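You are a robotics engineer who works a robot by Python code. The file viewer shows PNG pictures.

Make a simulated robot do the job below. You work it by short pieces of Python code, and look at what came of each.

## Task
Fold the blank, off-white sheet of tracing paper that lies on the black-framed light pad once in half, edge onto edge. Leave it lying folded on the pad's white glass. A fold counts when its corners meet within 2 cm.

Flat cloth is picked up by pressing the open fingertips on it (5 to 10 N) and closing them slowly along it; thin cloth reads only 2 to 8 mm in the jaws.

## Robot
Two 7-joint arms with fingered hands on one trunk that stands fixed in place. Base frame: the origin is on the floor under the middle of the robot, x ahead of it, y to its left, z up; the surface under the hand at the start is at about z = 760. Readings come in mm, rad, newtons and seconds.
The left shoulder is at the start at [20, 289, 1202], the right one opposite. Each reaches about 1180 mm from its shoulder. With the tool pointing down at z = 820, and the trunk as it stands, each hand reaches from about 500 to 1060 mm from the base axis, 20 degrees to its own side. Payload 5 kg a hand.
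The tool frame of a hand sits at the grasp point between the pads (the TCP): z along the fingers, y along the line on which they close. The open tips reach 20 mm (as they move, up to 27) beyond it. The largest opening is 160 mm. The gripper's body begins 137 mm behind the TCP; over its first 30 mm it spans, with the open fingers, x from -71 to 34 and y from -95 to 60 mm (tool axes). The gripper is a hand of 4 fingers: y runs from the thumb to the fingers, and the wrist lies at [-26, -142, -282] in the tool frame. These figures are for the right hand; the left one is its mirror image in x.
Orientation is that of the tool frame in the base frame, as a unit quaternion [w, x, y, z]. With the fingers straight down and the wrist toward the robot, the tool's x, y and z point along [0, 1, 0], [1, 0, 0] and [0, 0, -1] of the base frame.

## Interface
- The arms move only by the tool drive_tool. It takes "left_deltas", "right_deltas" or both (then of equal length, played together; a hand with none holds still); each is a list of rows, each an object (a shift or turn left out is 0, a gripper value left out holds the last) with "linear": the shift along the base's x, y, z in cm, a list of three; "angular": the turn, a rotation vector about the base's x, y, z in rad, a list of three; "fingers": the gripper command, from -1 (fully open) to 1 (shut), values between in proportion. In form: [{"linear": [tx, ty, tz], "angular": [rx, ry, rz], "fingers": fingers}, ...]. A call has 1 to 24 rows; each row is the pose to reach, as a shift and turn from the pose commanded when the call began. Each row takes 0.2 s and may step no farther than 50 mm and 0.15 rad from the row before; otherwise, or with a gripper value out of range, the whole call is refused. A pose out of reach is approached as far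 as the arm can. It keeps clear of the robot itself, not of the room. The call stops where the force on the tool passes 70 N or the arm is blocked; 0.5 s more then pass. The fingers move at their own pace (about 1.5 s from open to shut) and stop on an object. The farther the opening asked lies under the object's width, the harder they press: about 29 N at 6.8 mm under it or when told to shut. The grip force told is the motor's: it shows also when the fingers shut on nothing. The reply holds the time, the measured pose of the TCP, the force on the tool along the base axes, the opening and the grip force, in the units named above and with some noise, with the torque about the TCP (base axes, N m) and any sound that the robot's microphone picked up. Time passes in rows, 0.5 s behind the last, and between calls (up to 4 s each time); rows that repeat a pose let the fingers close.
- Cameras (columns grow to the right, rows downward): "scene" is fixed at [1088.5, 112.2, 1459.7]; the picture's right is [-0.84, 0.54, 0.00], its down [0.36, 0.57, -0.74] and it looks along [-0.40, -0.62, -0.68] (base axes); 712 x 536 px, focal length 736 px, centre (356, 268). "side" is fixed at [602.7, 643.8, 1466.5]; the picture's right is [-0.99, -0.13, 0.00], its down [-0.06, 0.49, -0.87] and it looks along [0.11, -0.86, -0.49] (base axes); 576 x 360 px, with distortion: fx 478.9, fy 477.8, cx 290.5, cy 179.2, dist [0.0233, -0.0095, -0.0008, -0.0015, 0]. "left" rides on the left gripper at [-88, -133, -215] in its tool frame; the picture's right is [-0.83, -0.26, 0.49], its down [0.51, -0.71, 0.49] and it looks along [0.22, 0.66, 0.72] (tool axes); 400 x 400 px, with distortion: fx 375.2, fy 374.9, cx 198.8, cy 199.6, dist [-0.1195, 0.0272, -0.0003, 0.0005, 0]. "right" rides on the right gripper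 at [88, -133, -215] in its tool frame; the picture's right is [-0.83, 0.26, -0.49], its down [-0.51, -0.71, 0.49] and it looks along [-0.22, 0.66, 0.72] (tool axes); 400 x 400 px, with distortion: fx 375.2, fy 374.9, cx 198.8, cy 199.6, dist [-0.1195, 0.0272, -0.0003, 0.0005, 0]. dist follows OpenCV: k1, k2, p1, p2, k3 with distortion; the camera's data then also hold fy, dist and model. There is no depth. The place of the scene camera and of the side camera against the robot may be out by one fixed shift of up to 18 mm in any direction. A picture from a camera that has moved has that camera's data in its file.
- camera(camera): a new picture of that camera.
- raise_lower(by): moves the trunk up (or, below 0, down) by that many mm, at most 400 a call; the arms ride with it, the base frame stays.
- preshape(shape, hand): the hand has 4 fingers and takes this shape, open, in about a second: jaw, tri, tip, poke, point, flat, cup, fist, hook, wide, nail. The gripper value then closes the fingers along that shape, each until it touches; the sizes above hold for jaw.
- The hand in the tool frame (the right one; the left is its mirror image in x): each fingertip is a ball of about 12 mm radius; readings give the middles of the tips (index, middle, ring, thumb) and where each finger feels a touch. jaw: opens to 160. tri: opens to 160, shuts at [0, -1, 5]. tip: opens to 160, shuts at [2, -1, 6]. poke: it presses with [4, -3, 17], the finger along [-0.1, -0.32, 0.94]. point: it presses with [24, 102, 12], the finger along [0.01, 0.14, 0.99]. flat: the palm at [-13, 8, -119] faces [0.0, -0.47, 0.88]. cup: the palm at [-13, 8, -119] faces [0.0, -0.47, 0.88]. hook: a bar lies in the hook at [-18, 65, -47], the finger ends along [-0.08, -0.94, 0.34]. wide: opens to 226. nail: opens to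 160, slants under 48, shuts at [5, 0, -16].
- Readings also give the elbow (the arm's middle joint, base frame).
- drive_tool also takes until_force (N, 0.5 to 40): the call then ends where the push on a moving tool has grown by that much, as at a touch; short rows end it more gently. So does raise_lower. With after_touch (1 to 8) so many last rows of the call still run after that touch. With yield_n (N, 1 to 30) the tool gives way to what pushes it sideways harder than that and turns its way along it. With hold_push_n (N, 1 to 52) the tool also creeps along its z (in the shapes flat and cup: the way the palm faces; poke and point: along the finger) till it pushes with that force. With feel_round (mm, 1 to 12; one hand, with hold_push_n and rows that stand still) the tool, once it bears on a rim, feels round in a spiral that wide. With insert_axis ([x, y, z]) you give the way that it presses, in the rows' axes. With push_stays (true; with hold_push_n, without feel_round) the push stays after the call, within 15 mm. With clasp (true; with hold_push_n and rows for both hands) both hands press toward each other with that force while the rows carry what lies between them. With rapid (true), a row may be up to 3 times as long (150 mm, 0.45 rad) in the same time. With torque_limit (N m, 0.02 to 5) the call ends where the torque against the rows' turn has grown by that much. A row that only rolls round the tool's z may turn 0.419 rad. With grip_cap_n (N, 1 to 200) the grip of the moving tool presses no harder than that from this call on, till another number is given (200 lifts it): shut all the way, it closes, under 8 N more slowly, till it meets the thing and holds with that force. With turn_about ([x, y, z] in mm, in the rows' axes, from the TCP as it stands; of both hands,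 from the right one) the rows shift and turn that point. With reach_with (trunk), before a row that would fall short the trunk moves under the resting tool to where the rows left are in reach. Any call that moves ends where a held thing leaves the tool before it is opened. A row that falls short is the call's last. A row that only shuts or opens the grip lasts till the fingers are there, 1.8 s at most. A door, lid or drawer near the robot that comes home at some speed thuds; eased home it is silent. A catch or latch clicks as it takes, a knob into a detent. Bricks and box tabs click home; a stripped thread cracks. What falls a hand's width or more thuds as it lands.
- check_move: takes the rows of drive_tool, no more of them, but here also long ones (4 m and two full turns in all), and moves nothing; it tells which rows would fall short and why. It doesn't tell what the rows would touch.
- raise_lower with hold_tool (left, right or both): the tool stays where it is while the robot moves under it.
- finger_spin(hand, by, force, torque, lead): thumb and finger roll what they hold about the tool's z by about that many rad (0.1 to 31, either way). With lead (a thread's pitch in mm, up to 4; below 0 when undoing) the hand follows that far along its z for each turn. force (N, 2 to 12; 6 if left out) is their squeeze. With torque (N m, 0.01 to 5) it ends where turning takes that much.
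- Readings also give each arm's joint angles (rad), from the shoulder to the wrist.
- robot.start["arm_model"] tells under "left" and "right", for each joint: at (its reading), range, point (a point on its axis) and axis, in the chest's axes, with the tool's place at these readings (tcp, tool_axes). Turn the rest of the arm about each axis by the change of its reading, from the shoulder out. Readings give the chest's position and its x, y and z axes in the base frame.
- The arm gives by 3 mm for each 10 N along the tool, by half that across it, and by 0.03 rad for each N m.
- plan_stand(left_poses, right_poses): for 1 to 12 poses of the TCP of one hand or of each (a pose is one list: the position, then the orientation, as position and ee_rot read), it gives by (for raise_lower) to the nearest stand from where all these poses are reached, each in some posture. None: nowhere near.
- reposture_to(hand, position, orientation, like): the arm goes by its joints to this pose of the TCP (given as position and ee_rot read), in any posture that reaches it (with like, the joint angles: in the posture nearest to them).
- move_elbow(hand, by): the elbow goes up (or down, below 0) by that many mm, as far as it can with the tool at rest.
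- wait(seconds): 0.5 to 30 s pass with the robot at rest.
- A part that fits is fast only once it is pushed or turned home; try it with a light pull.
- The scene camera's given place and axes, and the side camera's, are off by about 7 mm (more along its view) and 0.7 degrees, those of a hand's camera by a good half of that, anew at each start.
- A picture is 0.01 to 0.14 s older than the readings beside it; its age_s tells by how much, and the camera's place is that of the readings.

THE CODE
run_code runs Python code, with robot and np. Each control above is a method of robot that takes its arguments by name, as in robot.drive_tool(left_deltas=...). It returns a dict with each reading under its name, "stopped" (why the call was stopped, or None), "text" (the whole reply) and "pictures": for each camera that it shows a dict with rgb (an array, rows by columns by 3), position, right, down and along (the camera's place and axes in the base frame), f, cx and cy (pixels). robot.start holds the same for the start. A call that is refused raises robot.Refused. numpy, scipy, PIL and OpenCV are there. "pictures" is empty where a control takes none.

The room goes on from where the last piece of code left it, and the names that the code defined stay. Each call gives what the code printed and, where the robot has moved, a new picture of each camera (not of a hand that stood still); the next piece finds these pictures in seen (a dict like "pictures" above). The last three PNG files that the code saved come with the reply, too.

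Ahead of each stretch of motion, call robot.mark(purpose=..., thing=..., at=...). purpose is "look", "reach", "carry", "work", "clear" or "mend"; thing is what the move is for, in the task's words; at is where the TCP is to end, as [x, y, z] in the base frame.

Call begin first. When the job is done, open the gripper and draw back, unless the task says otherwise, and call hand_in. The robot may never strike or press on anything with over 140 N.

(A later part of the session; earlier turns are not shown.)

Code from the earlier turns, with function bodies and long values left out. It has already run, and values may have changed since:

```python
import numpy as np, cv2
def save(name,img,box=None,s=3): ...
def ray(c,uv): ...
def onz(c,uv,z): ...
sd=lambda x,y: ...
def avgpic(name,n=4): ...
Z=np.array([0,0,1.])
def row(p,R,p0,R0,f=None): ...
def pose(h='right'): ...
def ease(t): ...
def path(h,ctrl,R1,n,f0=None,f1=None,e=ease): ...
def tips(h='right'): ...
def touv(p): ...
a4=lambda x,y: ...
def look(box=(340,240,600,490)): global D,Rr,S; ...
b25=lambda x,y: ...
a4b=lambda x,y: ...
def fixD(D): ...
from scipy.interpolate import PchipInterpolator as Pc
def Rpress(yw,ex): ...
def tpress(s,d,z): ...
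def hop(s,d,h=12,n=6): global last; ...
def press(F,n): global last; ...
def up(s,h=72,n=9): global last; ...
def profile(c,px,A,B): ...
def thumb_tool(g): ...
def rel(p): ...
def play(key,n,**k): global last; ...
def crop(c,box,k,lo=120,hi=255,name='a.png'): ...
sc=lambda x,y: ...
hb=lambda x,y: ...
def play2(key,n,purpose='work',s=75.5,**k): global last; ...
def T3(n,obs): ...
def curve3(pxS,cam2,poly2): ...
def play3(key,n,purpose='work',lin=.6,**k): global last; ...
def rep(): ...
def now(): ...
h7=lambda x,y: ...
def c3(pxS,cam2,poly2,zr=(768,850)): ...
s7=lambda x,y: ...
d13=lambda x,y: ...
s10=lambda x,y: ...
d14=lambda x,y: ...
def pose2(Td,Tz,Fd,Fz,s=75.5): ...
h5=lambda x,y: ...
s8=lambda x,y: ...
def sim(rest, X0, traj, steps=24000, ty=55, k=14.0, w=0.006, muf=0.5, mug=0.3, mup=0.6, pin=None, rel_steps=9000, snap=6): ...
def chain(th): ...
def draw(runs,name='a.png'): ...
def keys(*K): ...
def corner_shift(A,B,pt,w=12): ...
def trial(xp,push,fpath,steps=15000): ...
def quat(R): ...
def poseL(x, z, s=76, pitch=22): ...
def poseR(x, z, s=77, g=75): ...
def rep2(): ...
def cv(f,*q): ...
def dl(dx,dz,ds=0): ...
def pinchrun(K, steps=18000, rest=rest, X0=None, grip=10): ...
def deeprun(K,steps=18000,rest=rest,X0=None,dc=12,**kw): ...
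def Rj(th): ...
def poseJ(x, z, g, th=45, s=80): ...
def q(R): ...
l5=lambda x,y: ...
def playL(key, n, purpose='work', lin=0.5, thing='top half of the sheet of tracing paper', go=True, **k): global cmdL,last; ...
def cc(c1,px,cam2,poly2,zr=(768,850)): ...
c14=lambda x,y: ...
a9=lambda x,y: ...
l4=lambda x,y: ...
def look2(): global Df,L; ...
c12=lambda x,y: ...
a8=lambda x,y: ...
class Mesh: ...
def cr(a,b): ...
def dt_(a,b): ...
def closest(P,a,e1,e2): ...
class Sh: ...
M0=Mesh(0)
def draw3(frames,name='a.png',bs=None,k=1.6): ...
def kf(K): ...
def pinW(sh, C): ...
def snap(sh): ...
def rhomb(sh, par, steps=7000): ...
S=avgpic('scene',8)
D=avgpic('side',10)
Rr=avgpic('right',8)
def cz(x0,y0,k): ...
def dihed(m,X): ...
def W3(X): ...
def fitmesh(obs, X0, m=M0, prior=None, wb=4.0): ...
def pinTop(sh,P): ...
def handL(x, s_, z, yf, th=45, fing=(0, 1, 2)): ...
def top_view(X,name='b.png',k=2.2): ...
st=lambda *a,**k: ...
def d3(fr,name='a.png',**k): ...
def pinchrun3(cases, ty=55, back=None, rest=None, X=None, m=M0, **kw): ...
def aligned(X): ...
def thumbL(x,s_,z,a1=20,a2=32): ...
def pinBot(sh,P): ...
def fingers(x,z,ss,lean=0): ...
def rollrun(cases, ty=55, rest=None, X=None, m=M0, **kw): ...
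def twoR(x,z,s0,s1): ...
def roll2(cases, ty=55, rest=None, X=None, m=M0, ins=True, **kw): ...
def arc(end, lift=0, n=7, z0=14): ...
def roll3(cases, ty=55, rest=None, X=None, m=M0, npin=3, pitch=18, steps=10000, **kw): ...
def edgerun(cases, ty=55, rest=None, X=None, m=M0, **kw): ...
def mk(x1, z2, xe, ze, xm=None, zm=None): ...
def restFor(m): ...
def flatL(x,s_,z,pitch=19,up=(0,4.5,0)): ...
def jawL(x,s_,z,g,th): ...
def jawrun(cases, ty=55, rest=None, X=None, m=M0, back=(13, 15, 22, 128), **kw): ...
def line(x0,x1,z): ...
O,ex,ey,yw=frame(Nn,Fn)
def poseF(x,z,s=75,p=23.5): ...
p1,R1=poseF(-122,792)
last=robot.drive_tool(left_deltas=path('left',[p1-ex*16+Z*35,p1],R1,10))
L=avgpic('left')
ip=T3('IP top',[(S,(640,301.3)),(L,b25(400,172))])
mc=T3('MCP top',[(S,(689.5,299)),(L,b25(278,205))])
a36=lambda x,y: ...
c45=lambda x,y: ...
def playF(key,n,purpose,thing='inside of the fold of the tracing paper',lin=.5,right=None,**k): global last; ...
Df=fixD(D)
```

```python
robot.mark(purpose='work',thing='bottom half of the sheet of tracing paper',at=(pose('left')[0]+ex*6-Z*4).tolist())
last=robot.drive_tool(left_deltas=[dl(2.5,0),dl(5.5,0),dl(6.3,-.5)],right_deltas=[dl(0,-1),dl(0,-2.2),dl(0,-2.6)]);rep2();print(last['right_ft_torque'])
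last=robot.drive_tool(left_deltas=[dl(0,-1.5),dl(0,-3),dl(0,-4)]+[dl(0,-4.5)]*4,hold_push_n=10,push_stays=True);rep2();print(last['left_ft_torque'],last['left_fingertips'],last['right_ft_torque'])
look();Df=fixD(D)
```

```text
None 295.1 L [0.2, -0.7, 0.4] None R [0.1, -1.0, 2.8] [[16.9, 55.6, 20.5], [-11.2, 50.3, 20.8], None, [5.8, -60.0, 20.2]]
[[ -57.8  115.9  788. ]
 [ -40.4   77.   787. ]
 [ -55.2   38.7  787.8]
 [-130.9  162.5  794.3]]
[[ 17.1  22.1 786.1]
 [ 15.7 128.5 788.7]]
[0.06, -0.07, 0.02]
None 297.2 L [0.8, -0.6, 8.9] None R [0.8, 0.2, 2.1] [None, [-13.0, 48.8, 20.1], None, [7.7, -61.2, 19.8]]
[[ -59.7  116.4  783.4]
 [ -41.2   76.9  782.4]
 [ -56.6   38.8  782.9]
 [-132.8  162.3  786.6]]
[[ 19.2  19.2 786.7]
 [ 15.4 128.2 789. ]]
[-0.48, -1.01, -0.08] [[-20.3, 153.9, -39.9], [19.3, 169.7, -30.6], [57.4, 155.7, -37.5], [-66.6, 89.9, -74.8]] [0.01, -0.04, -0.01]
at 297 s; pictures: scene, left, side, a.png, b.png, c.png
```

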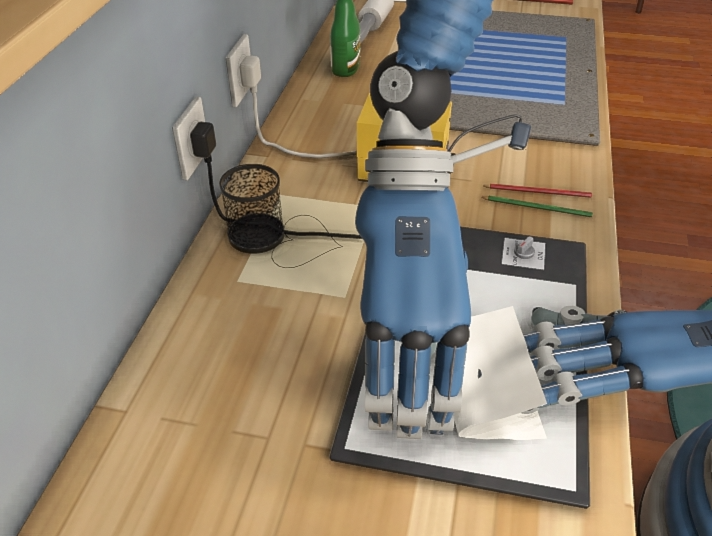

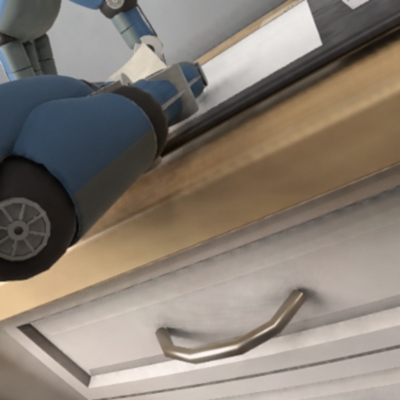

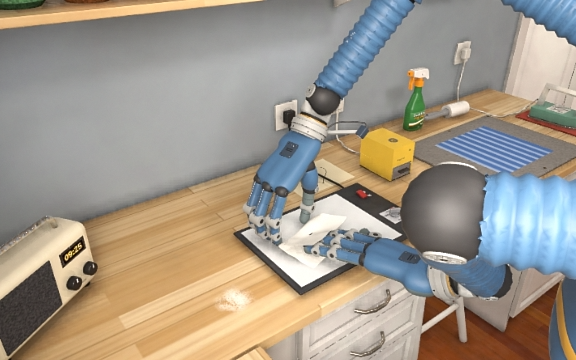

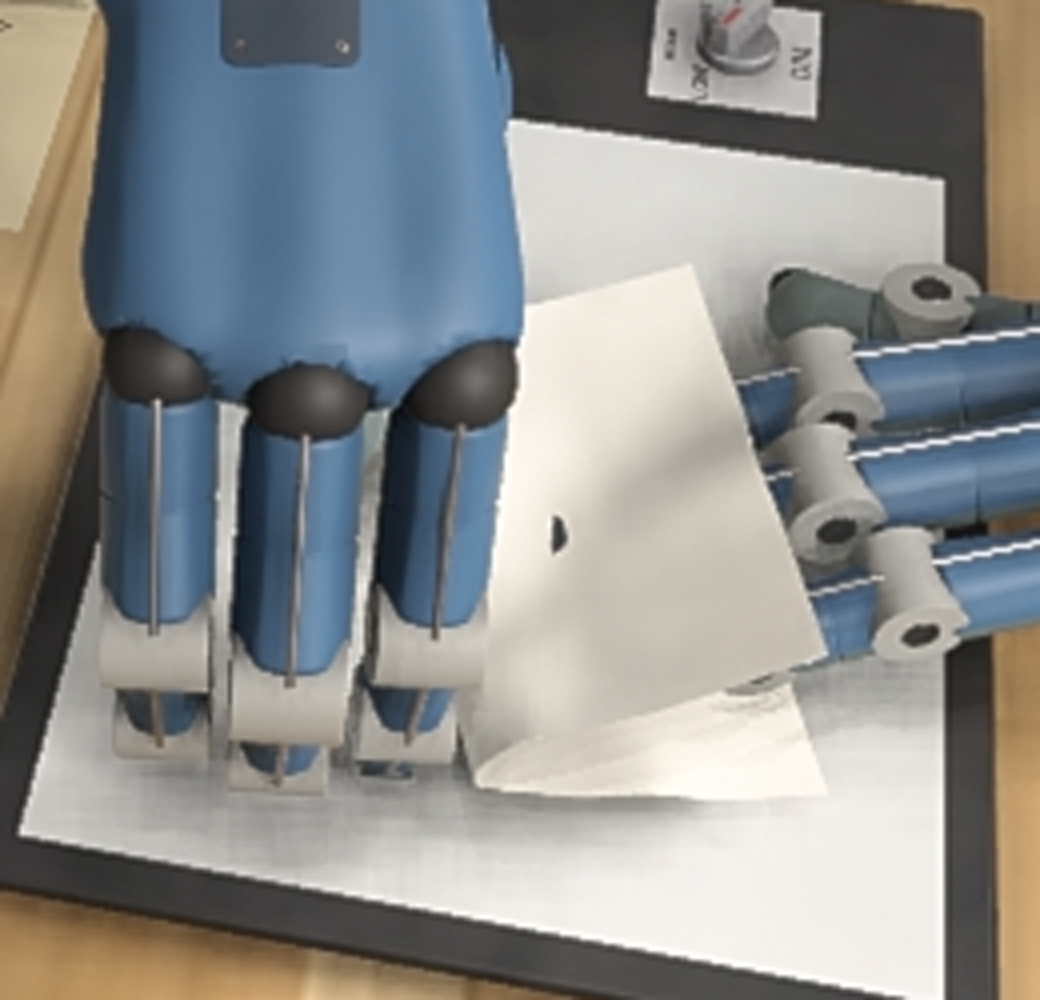

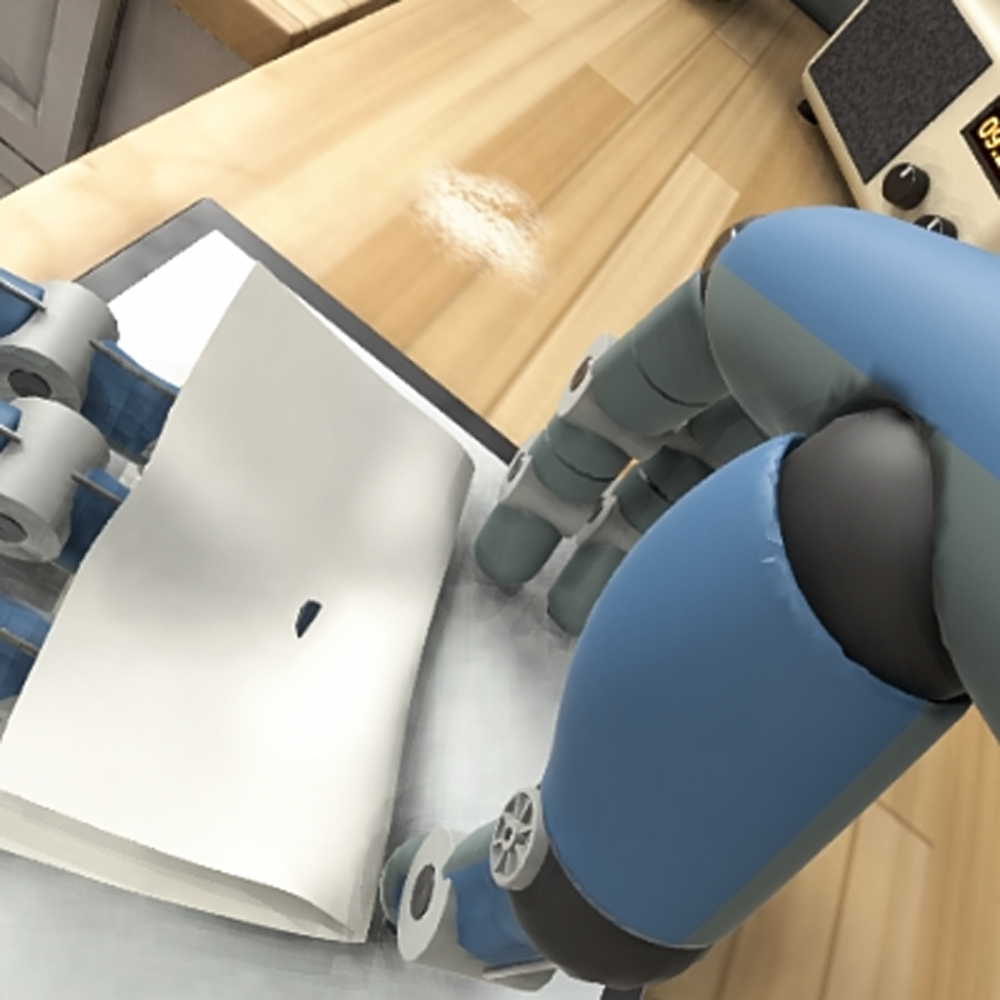

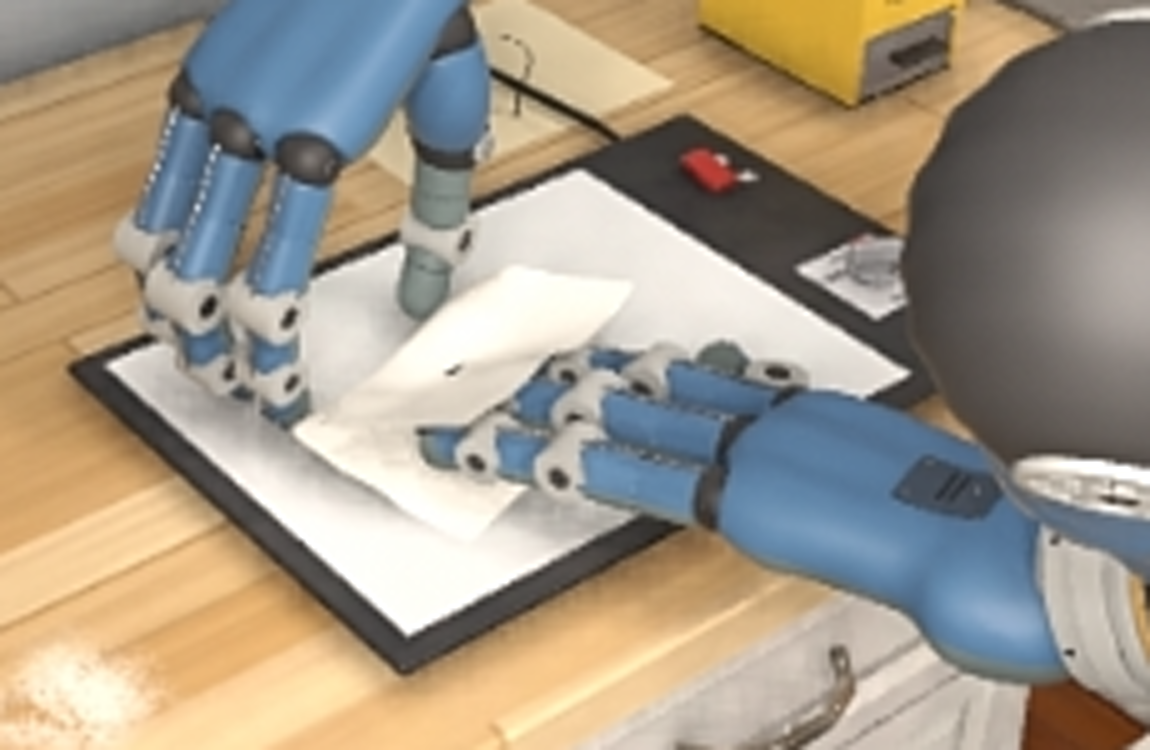

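```python
T3('A near',[(S,a4(475,783)),(Rr,b25(473,462)),(Df,sd(293,430))]);T3('A near SD',[(S,a4(475,783)),(Df,sd(293,430))])
print('bottom near',rel(onz(S,a4(826,793),772.5)))
for z in (780,785,790): print(z,rel(onz(Rr,b25(365,941),z)),rel(onz(Rr,b25(385,830),z)),rel(onz(Rr,b25(462,520),z)))
print(last['right_fingertips'],last['right_finger_gap'],rel(tips('right')))
crop(Rr,(90,300,200,400),9,60,245,'b.png');crop(S,(435,400,555,450),9,90,250,'a.png');crop(D,(265,205,345,275),12,100,255,'c.png')
```

```text
A near [ -2.9   0.1 790.3] [0.7 0.7 1. ]
A near SD [ -2.8  -0.8 791.6] [0.6 0.6]
bottom near [[-102.7    1.1  772.5]]
780 [[  2.3 146.9 780. ]] [[  0.6 119.2 780. ]] [[  1.1  16.  780. ]]
785 [[  0.5 148.  785. ]] [[ -1.2 121.  785. ]] [[ -0.7  20.  785. ]]
790 [[ -1.3 149.1 790. ]] [[ -2.9 122.7 790. ]] [[ -2.4  24.1 790. ]]
[[9.6, 54.3, 6.0], [-19.4, 52.7, 6.1], [-47.4, 52.4, 1.0], [1.3, -54.4, 3.7]] 81.0 [[ 19.2  19.2 786.7]
 [ 47.8  24.  786.5]
 [ 75.6  27.4 791.6]
 [ 15.4 128.2 789. ]]
at 297 s; pictures: b.png, a.png, c.png
```

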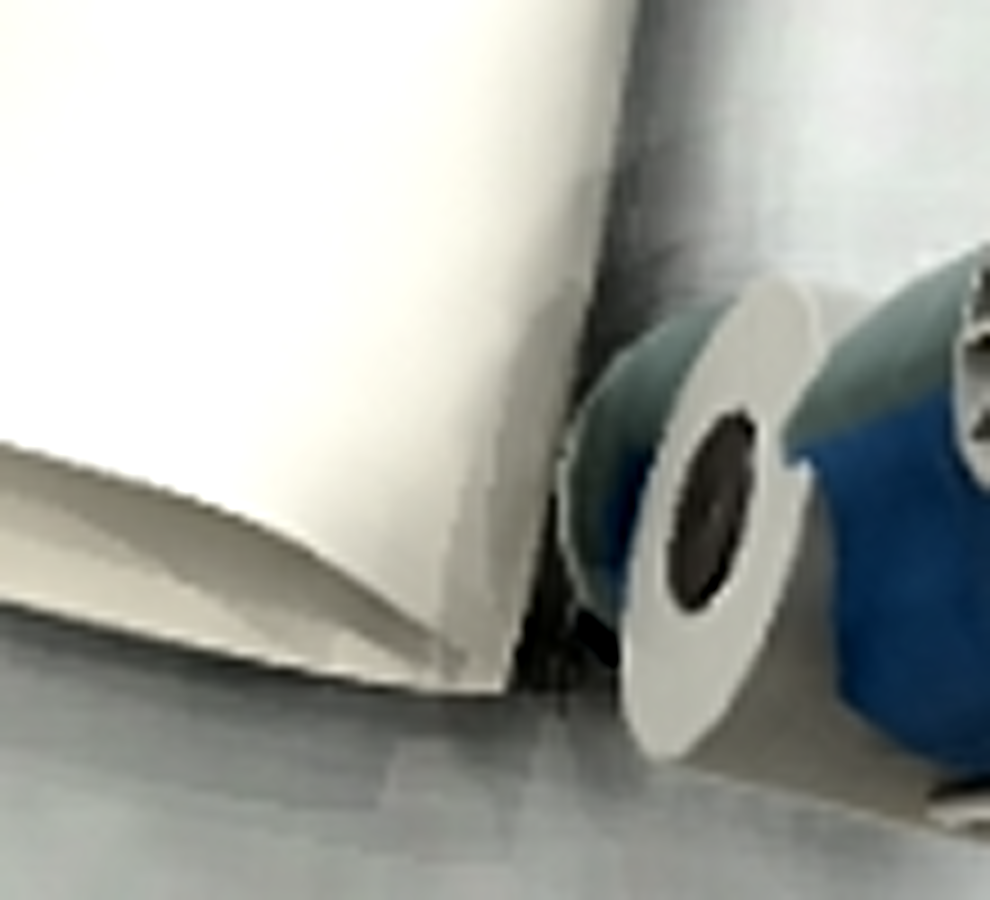

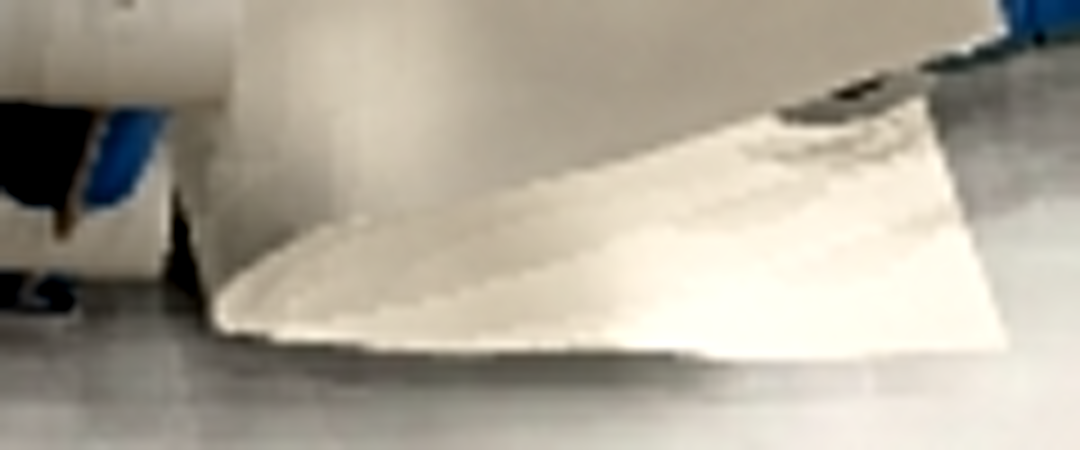

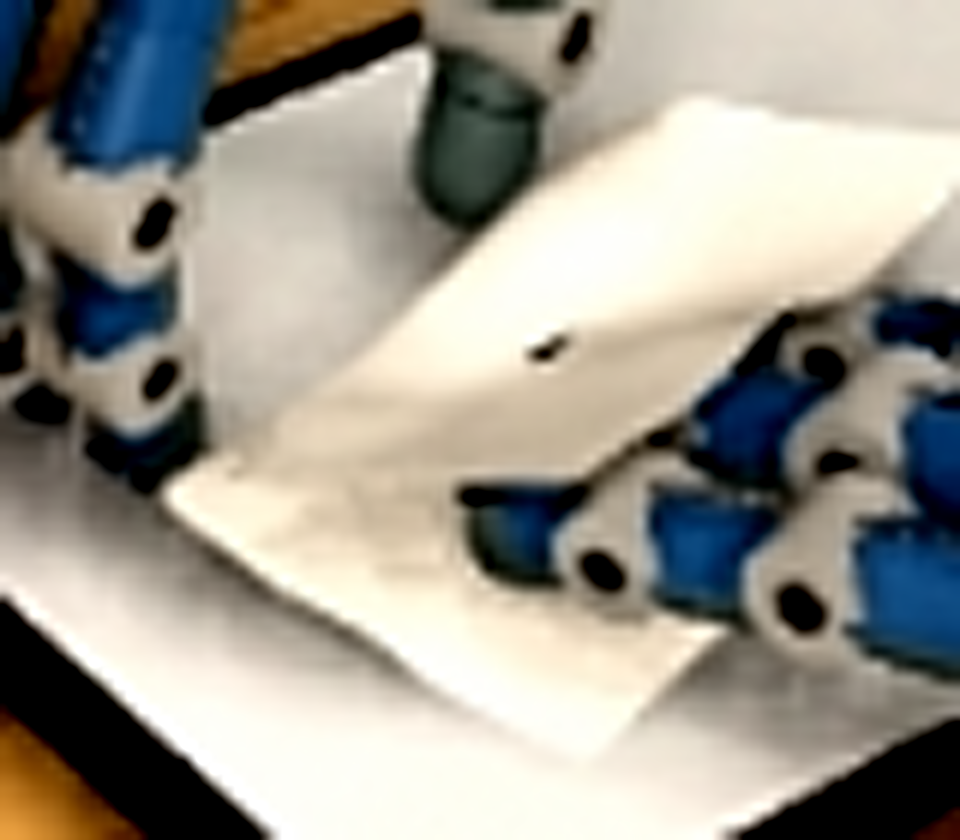

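```python
def dr(dx,dz,yawd=0,ds=0):
    r=dl(dx,dz,ds);r['angular']=[0,0,float(np.radians(yawd))];return r
sg=np.sign(np.cross(Z,-ey)@-ex);print(sg)  # yaw sign that brings the near (index) end inward
rows=[dr(-dx,dz,sg*2*min(1,(i+1)/3)) for i,(dx,dz) in enumerate([(1,1),(3,1.1),(5.5,1.1),(8,1.2),(10.5,1.4),(12.5,2.2),(14.3,3.3),(15.8,4.2),(16.8,4.6)])]
robot.mark(purpose='work',thing='fold of the tracing paper',at=(pose()[0]-ex*16.8+Z*4.6).tolist())
last=robot.drive_tool(right_deltas=rows);rep2()
def look3():
    global Df
    look();Df=fixD(D);crop(S,(435,375,565,450),8,90,250,'a.png');crop(D,(270,200,355,275),12,100,255,'c.png')
look3()
```

```text
1.0
None 299.4 L [1.3, -0.6, 9.8] None R [0.8, 0.5, 0.8] None
[[ -60.1  117.6  782.7]
 [ -42.3   77.9  782.7]
 [ -56.7   38.5  783.6]
 [-132.6  162.3  787. ]]
[[ -1.2  22.3 789.3]
 [  2.4 129.1 791.2]]
at 299 s; pictures: scene, right, side, b.png, a.png, c.png
```

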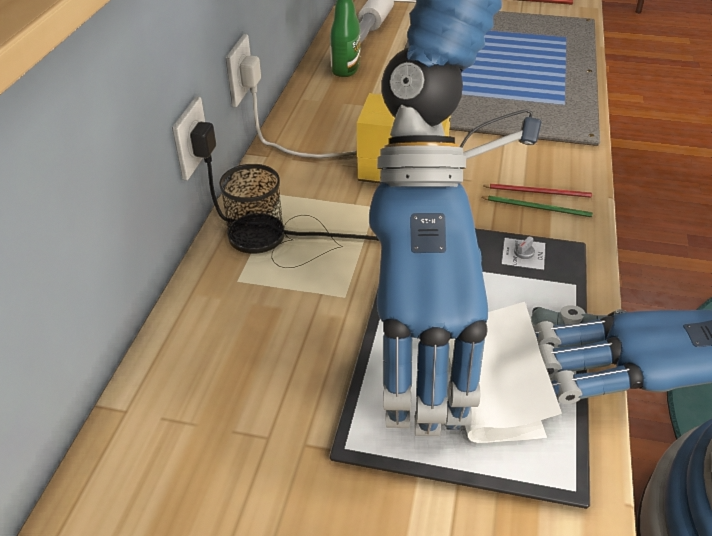

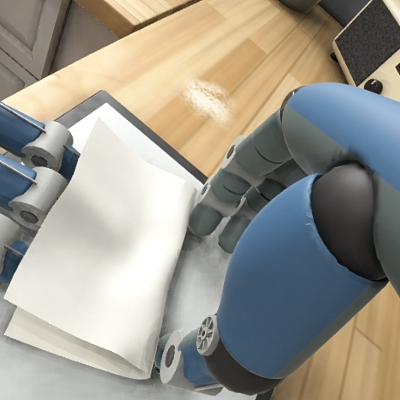

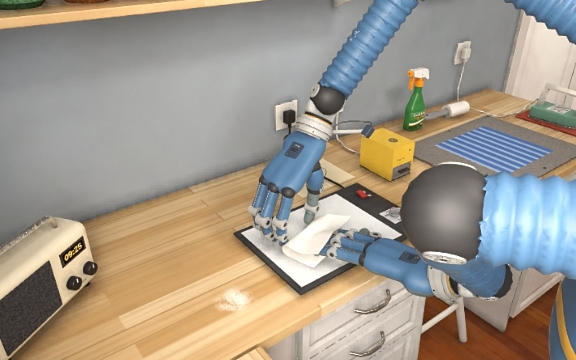

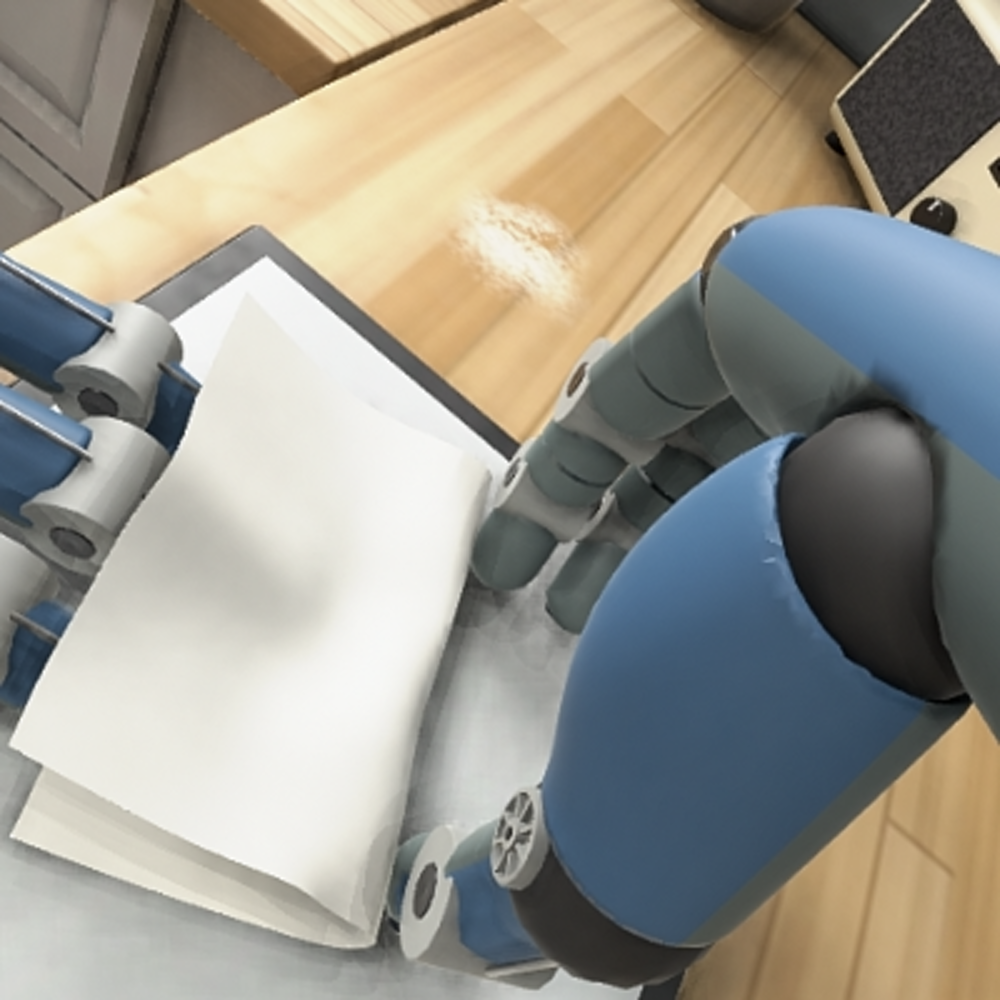

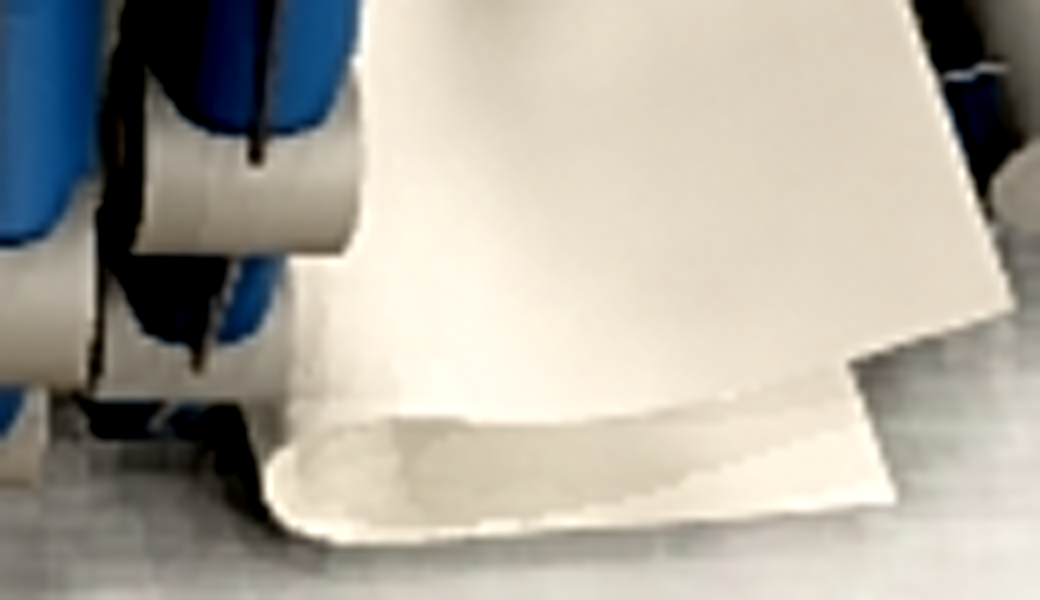

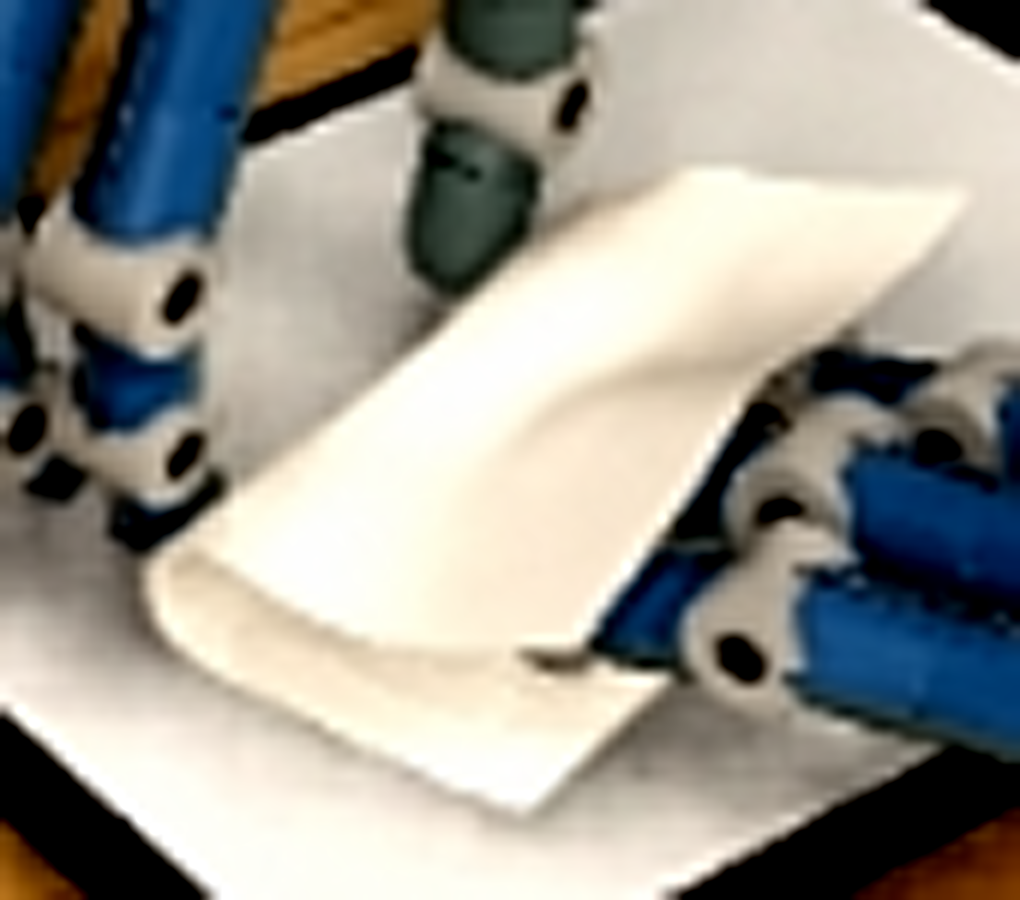

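```python
obs=[(S,cz(435,375,8),{0:[(897,503)],56:[(1015,305)],62:[(725,-580)],'nb':[(700,515),(500,532),(340,545),(285,525)],'nt':[(400,417),(520,423),(680,412),(850,360)],'te':[(960,130),(910,0)],'be':[(850,365)]}),
(Df,cz(270,200,12),{0:[(530,815)],56:[(580,648)],62:[(970,188)],'nb':[(350,735),(220,680),(160,625)],'nt':[(290,610),(380,650),(480,655)],'te':[(680,510),(760,380),(860,320)],'ft':[(850,182),(700,168)],'be':[(670,680)]}),
(Rr,cz(0,0,2.5),{56:[(248,290)],62:[(8,745)],6:[(10,838)],'nt':[(300,350),(360,400),(430,432)],'ft':[(120,808),(230,865),(300,890),(345,915)],'fb':[(300,938),(200,905),(100,868),(370,947)],'te':[(70,630),(130,515),(180,450),(205,370)],'sp':[(485,490),(460,600),(420,720),(395,850)]})]
sh=Sh(M0,1,M0.rows({3:55,4:85,5:22,6:-15}));X0=sh.X[:,0].astype(float)
Xs=fitmesh(obs,X0)
print(M0.show(dihed(M0,Xs))[:260])
for k in (0,2):print(Xs[k].reshape(9,7).round().astype(int))
draw3([(Xs[:,None],rel(np.vstack([tips('left')[:3],tips()[[0,3]]])).T[:,None]-np.array([0,0,771.5])[:,None,None],None)],k=5)
crop(Rr,(0,130,170,300),6,60,255,'b.png');crop(S,(490,290,610,430),7,60,255,'c.png');
```

```text
rms 0.8111417269535233 [[0.8143586675852579, 0.7458343039067544, -1.8334039514074818], [1.0979535393507684, 0.2577148309243802, 0.11824019465348237], [-1.9123276246274636, -1.003560892140418, 5.294109362988048]]
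D':-1,0,0,0,0,-1  C':-4,-1,0,0,0,0  B':70,68,68,69,69,69  A:95,88,82,76,72,69  B:18,25,30,34,34,32  C:-28,-30,-28,-22,-20,-16  D:-4,-3,-7,1,0,0  d(12,12)10 L(12,25)-5 d(12,37)8 L(12,50)-5 d(12,62)8 L(12,75)-5 d(12,87)6 L(12,100)-5 d(12,137)4 L(37,100)-4 d(37,1
[[-100 -100 -100  -99  -99  -98  -98]
 [ -75  -75  -75  -74  -74  -73  -73]
 [ -49  -50  -50  -49  -49  -49  -48]
 [ -24  -25  -25  -25  -24  -24  -23]
 [ -13  -13  -14  -14  -15  -14  -13]
 [ -37  -36  -36  -35  -34  -33  -32]
 [ -63  -62  -60  -60  -59  -58  -56]
 [ -87  -85  -83  -82  -82  -81  -80]
 [-109 -108 -105 -102 -105 -104 -104]]
[[ 5  4  4  3  3  3  2]
 [ 5  4  3  3  3  3  4]
 [ 4  3  2  2  2  3  3]
 [ 1  1  1  1  1  2  2]
 [22 23 23 23 24 25 26]
 [29 32 35 37 39 41 43]
 [26 31 34 37 39 43 47]
 [35 40 45 47 48 52 56]
 [46 50 56 61 58 61 64]]
at 299 s; pictures: a.png, b.png, c.png
```

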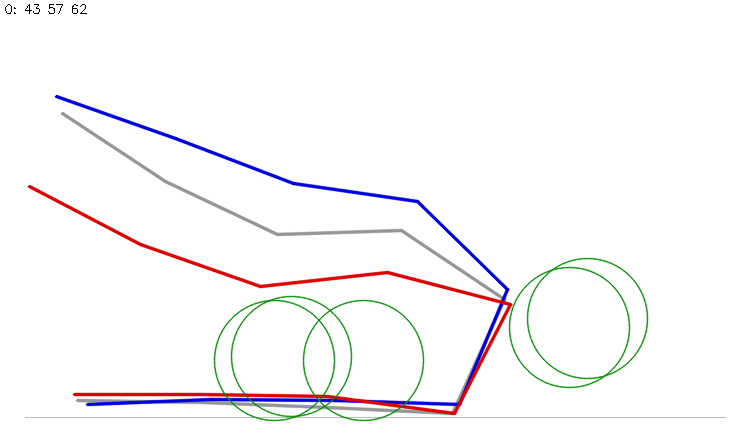

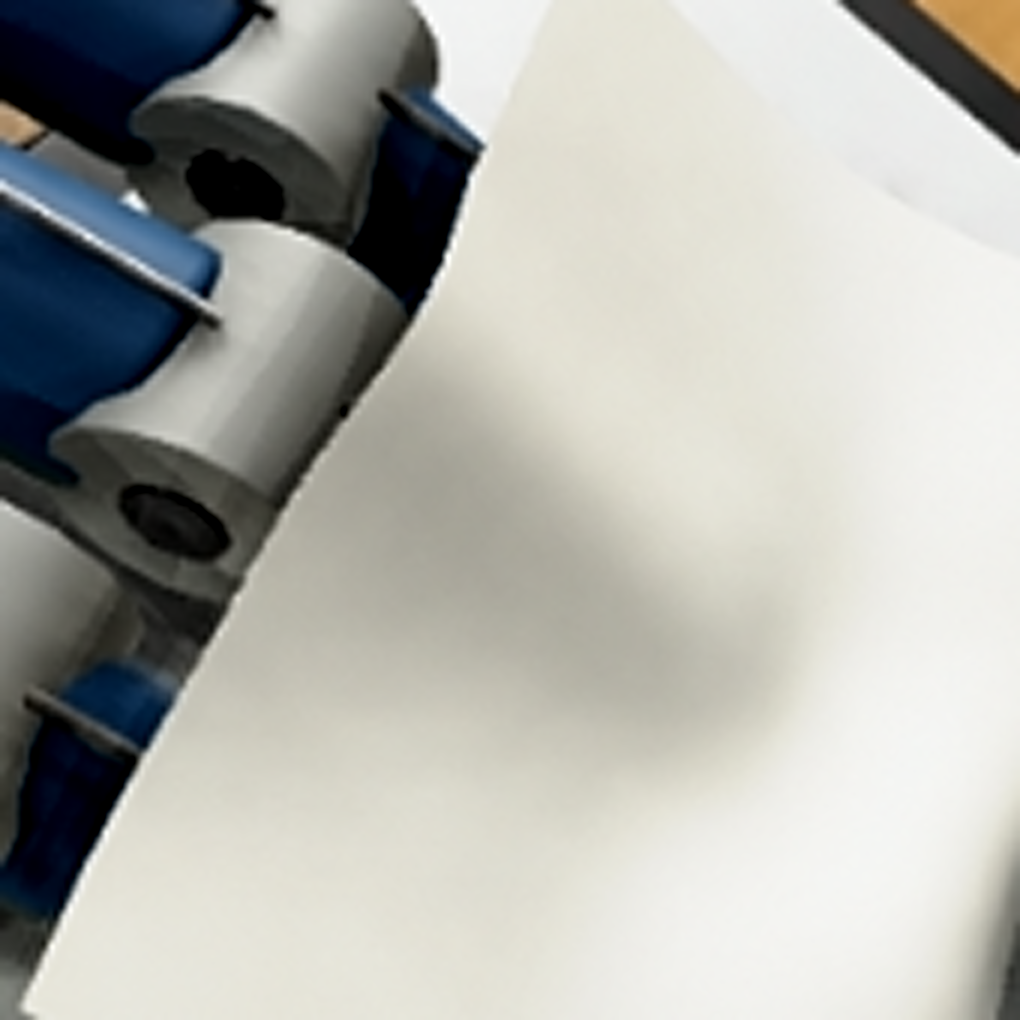

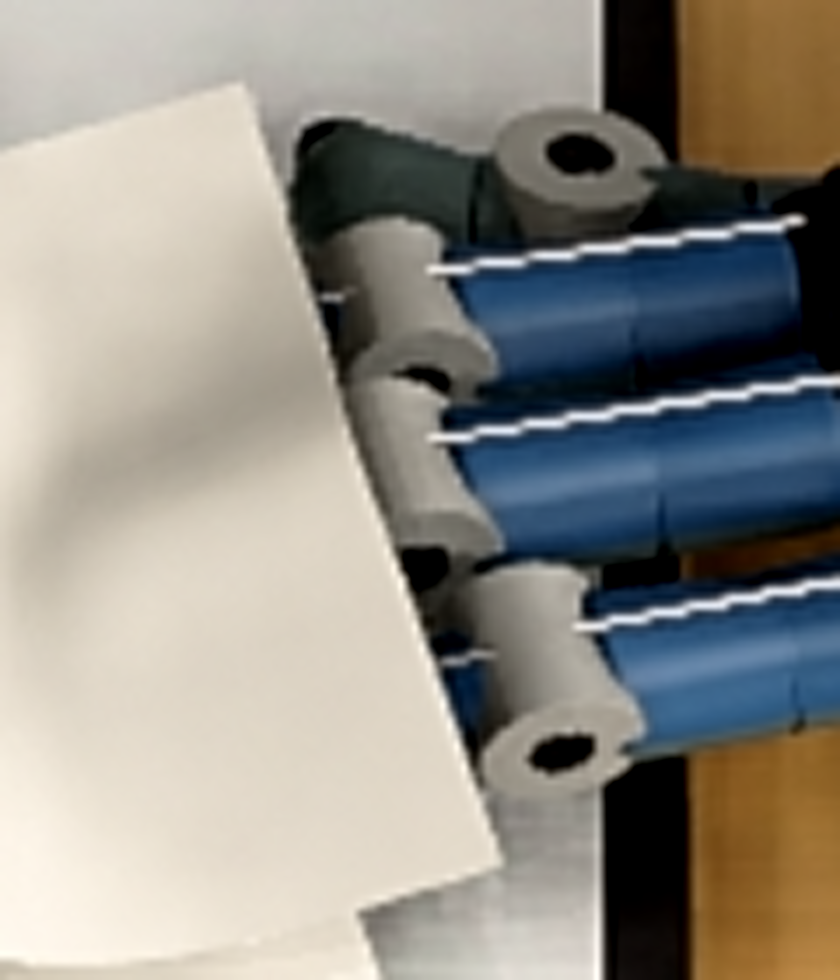

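```python
s7=cz(490,290,7);r6=cz(0,130,6);d12=cz(270,200,12)
T3('mid PIP near disc',[(S,s7((422,566))),(Df,d12((780,508)))]);T3('ring PIP near disc',[(S,s7((562,752))),(Df,d12((740,657)))])
for s_ in (88,90,92): print('mid PIP far disc',profile(Rr,[r6((172,522))],O+ey*s_,O+ey*s_+ex))
px=[s7(q) for q in [(500,862),(455,720),(410,580),(378,490),(345,400),(295,240),(245,82)]]
print(c3(px,Df,[d12(q) for q in [(580,648),(680,510),(760,380),(860,320),(970,188)]]))
print(c3(px,Rr,[b25(248,290)]+[r6(q) for q in [(540,20),(480,160),(430,300),(340,415),(270,530),(130,770),(22,1010)]]))
crop(D,(315,205,365,262),18,60,255,'c.png');
```

```text
mid PIP near disc [-115.6   61.2  814.5] [0. 0.]
ring PIP near disc [-129.3   26.1  809. ] [0.9 0.9]
mid PIP far disc [[-113.6  793.4]]
mid PIP far disc [[-113.2  797.1]]
mid PIP far disc [[-112.7  800.9]]
[[-110.5    0.6  818.2]
 [-109.1   23.8  823.2]
 [-107.3   47.2  828.8]
 [-105.6   62.6  832.5]
 [-105.3   81.8  832.2]
 [-106.3  117.9  831.5]
 [-105.2  150.7  836. ]]
[[-111.6    2.6  815.5]
 [-106.5   19.   829.8]
 [-103.9   40.3  837.5]
 [-102.6   56.2  840.2]
 [-100.9   72.2  843.5]
 [-100.8  105.1  845.5]
 [-101.   140.3  846.8]]
at 299 s; pictures: c.png
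```

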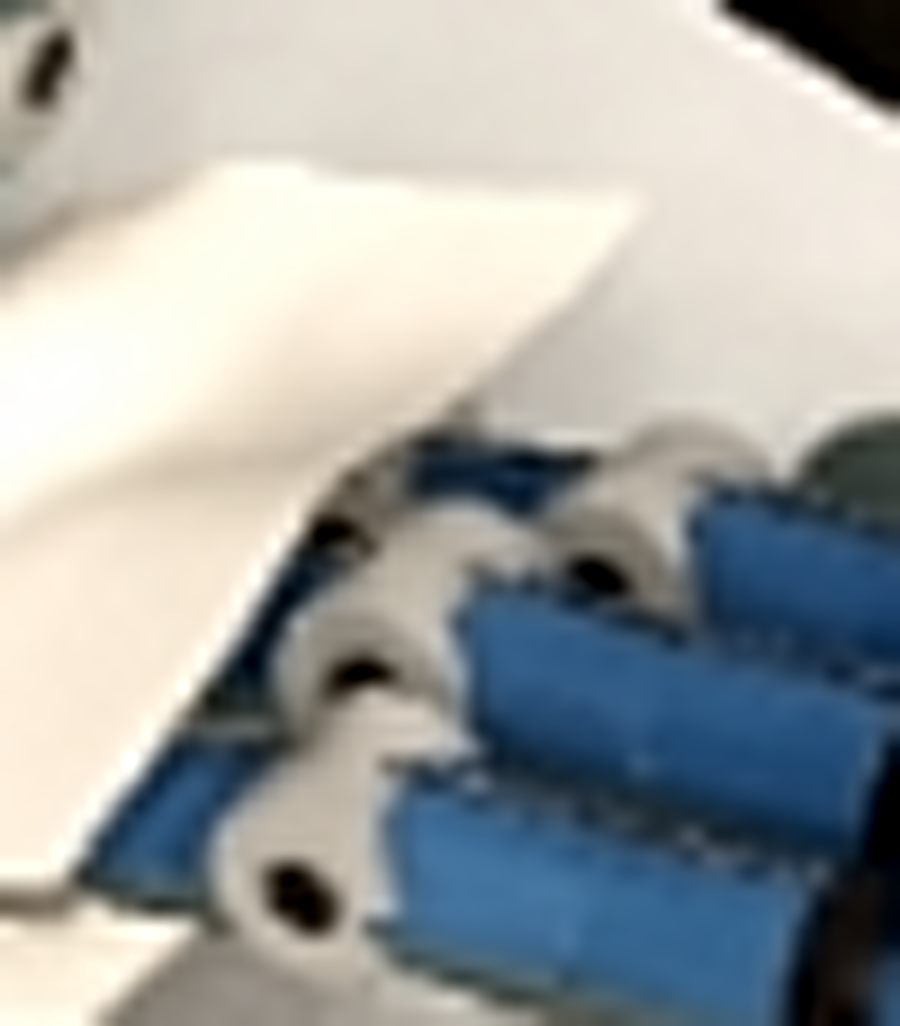

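```python
d18=cz(315,205,18)
for s_ in (146,150): print(s_,profile(Df,[d18(q) for q in [(640,200),(480,190),(300,165),(225,160),(160,195),(60,228)]],O+ey*s_,O+ey*s_+ex).T)
print(profile(S,[s7(q) for q in [(245,82),(120,118),(0,152)]],O+ey*149,O+ey*149+ex).T)
for s_ in (147,150): print(s_,'top',profile(Rr,[b25(*q) for q in [(8,745),(120,808),(230,865),(300,890),(345,915),(378,945)]],O+ey*s_,O+ey*s_+ex).T,'bot',profile(Rr,[b25(*q) for q in [(10,838),(100,868),(200,905),(300,938),(345,946)]],O+ey*s_,O+ey*s_+ex).T)
print('near top',profile(S,[cz(435,375,8)(q) for q in [(265,485),(290,445),(400,417),(520,423),(680,412),(850,360),(1015,305)]],O+ey*0,O+ex).T)
print('near bot',profile(S,[cz(435,375,8)(q) for q in [(897,503),(700,515),(500,532),(340,545),(285,525)]],O+ey*0,O+ex).T)
print('near top D',profile(Df,[d12(q) for q in [(145,580),(200,548),(290,610),(380,650),(480,655),(580,648)]],O+ey*0,O+ex).T)
print('near bot D',profile(Df,[d12(q) for q in [(530,815),(350,735),(220,680),(160,625)]],O+ey*0,O+ex).T)
L=avgpic('left');crop(L,(60,0,240,130),6,40,255,'b.png');crop(Rr,(0,280,190,400),6,100,255,'a.png');
```

```text
146 [[-105.8  -82.   -54.3  -42.5  -32.5  -16.5]
 [ 835.6  827.9  821.1  817.3  807.7  796. ]]
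150 [[-103.8  -79.8  -52.   -40.2  -30.1  -14.1]
 [ 832.6  824.8  818.   814.3  804.6  792.8]]
[[-104.5  -83.9  -64. ]
 [ 837.8  830.6  823.7]]
147 top [[-101.8  -77.6  -51.1  -35.   -21.5   -6.2]
 [ 822.1  811.8  802.2  803.3  796.8  781.1]] bot [[-95.6 -72.9 -46.4 -19.9 -10.3]
 [751.  756.4 757.2 760.7 768.9]]
150 top [[-101.1  -78.3  -53.1  -37.9  -25.2  -10.8]
 [ 832.3  822.5  813.5  814.6  808.4  793.6]] bot [[-95.2 -73.8 -48.8 -23.7 -14.6]
 [765.1 770.2 771.  774.3 782. ]]
near top [[ -13.3  -15.8  -30.1  -46.8  -68.6  -90.2 -110.7]
 [ 788.5  797.5  802.3  799.3  799.5  809.   819.2]]
near bot [[-102.6  -75.1  -47.4  -25.3  -17.1]
 [ 774.9  775.   773.9  773.2  778.8]]
near top D [[ -12.6  -25.7  -46.5  -67.   -89.1 -110.5]
 [ 789.5  802.9  797.7  797.8  806.8  818.3]]
near bot D [[-101.   -60.5  -30.2  -16. ]
 [ 775.1  774.6  773.6  780.3]]
at 299 s; pictures: b.png, a.png
```

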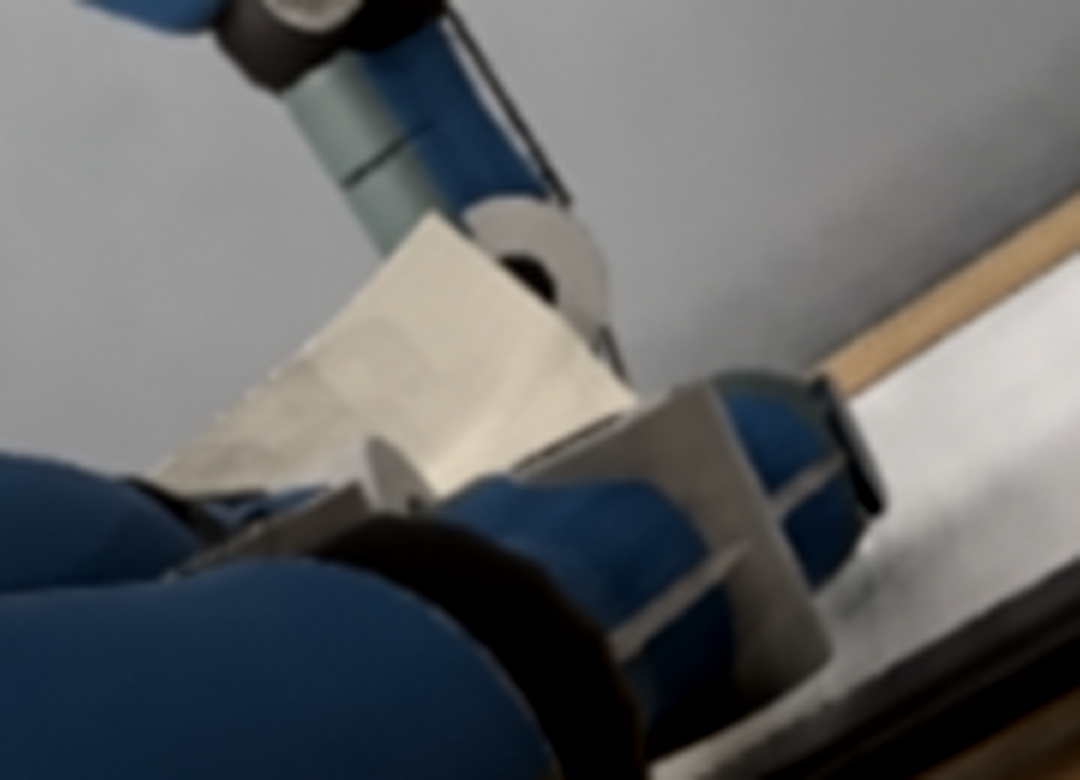

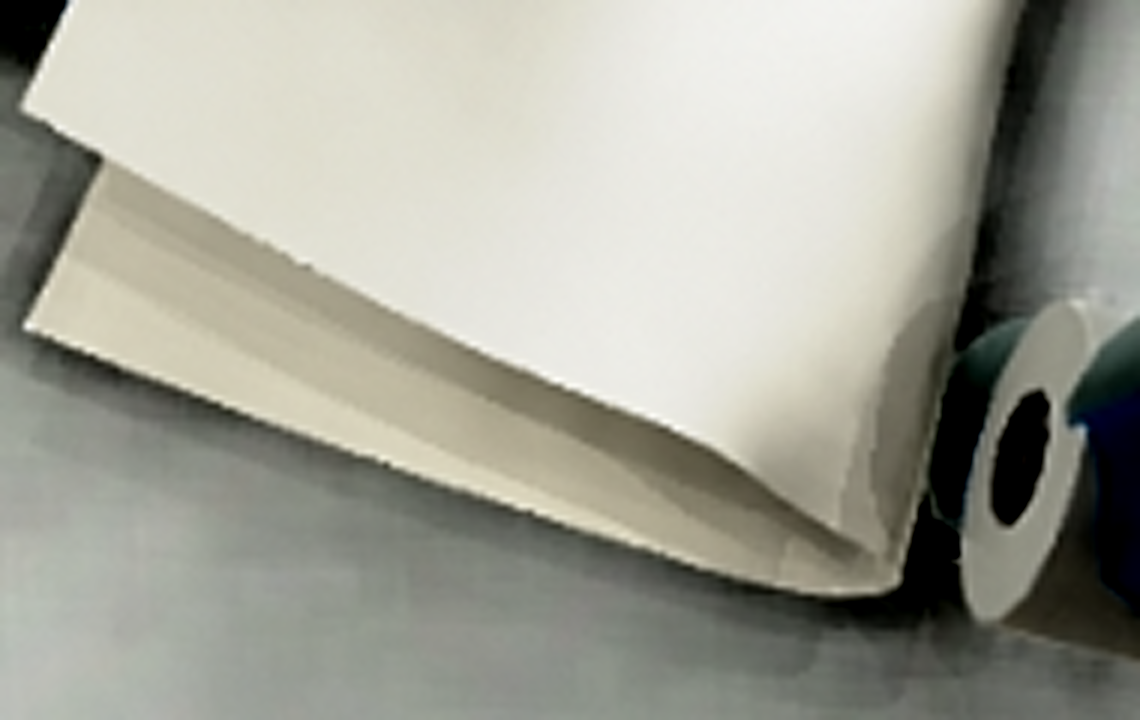

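```python
n=7;rows=[dr(-14*ease(i/n),-.5*i/n,-1.5*i/n) for i in range(1,n+1)]
robot.mark(purpose='work',thing='fold of the tracing paper',at=(pose()[0]-ex*14).tolist())
last=robot.drive_tool(right_deltas=rows);rep2()
look3();crop(S,(455,375,595,455),7.5,90,250,'a.png');crop(D,(275,200,365,275),11,100,255,'c.png');
```

```text
None 301.5 L [0.1, 1.2, 8.6] None R [0.7, -0.8, 0.5] None
[[ -61.8  115.6  783.1]
 [ -44.3   77.3  782.5]
 [ -58.4   38.3  782.6]
 [-134.4  162.1  786.6]]
[[-13.5  20.4 788.5]
 [-12.4 127.2 790.3]]
at 302 s; pictures: scene, right, left, side, b.png, a.png, c.png
```

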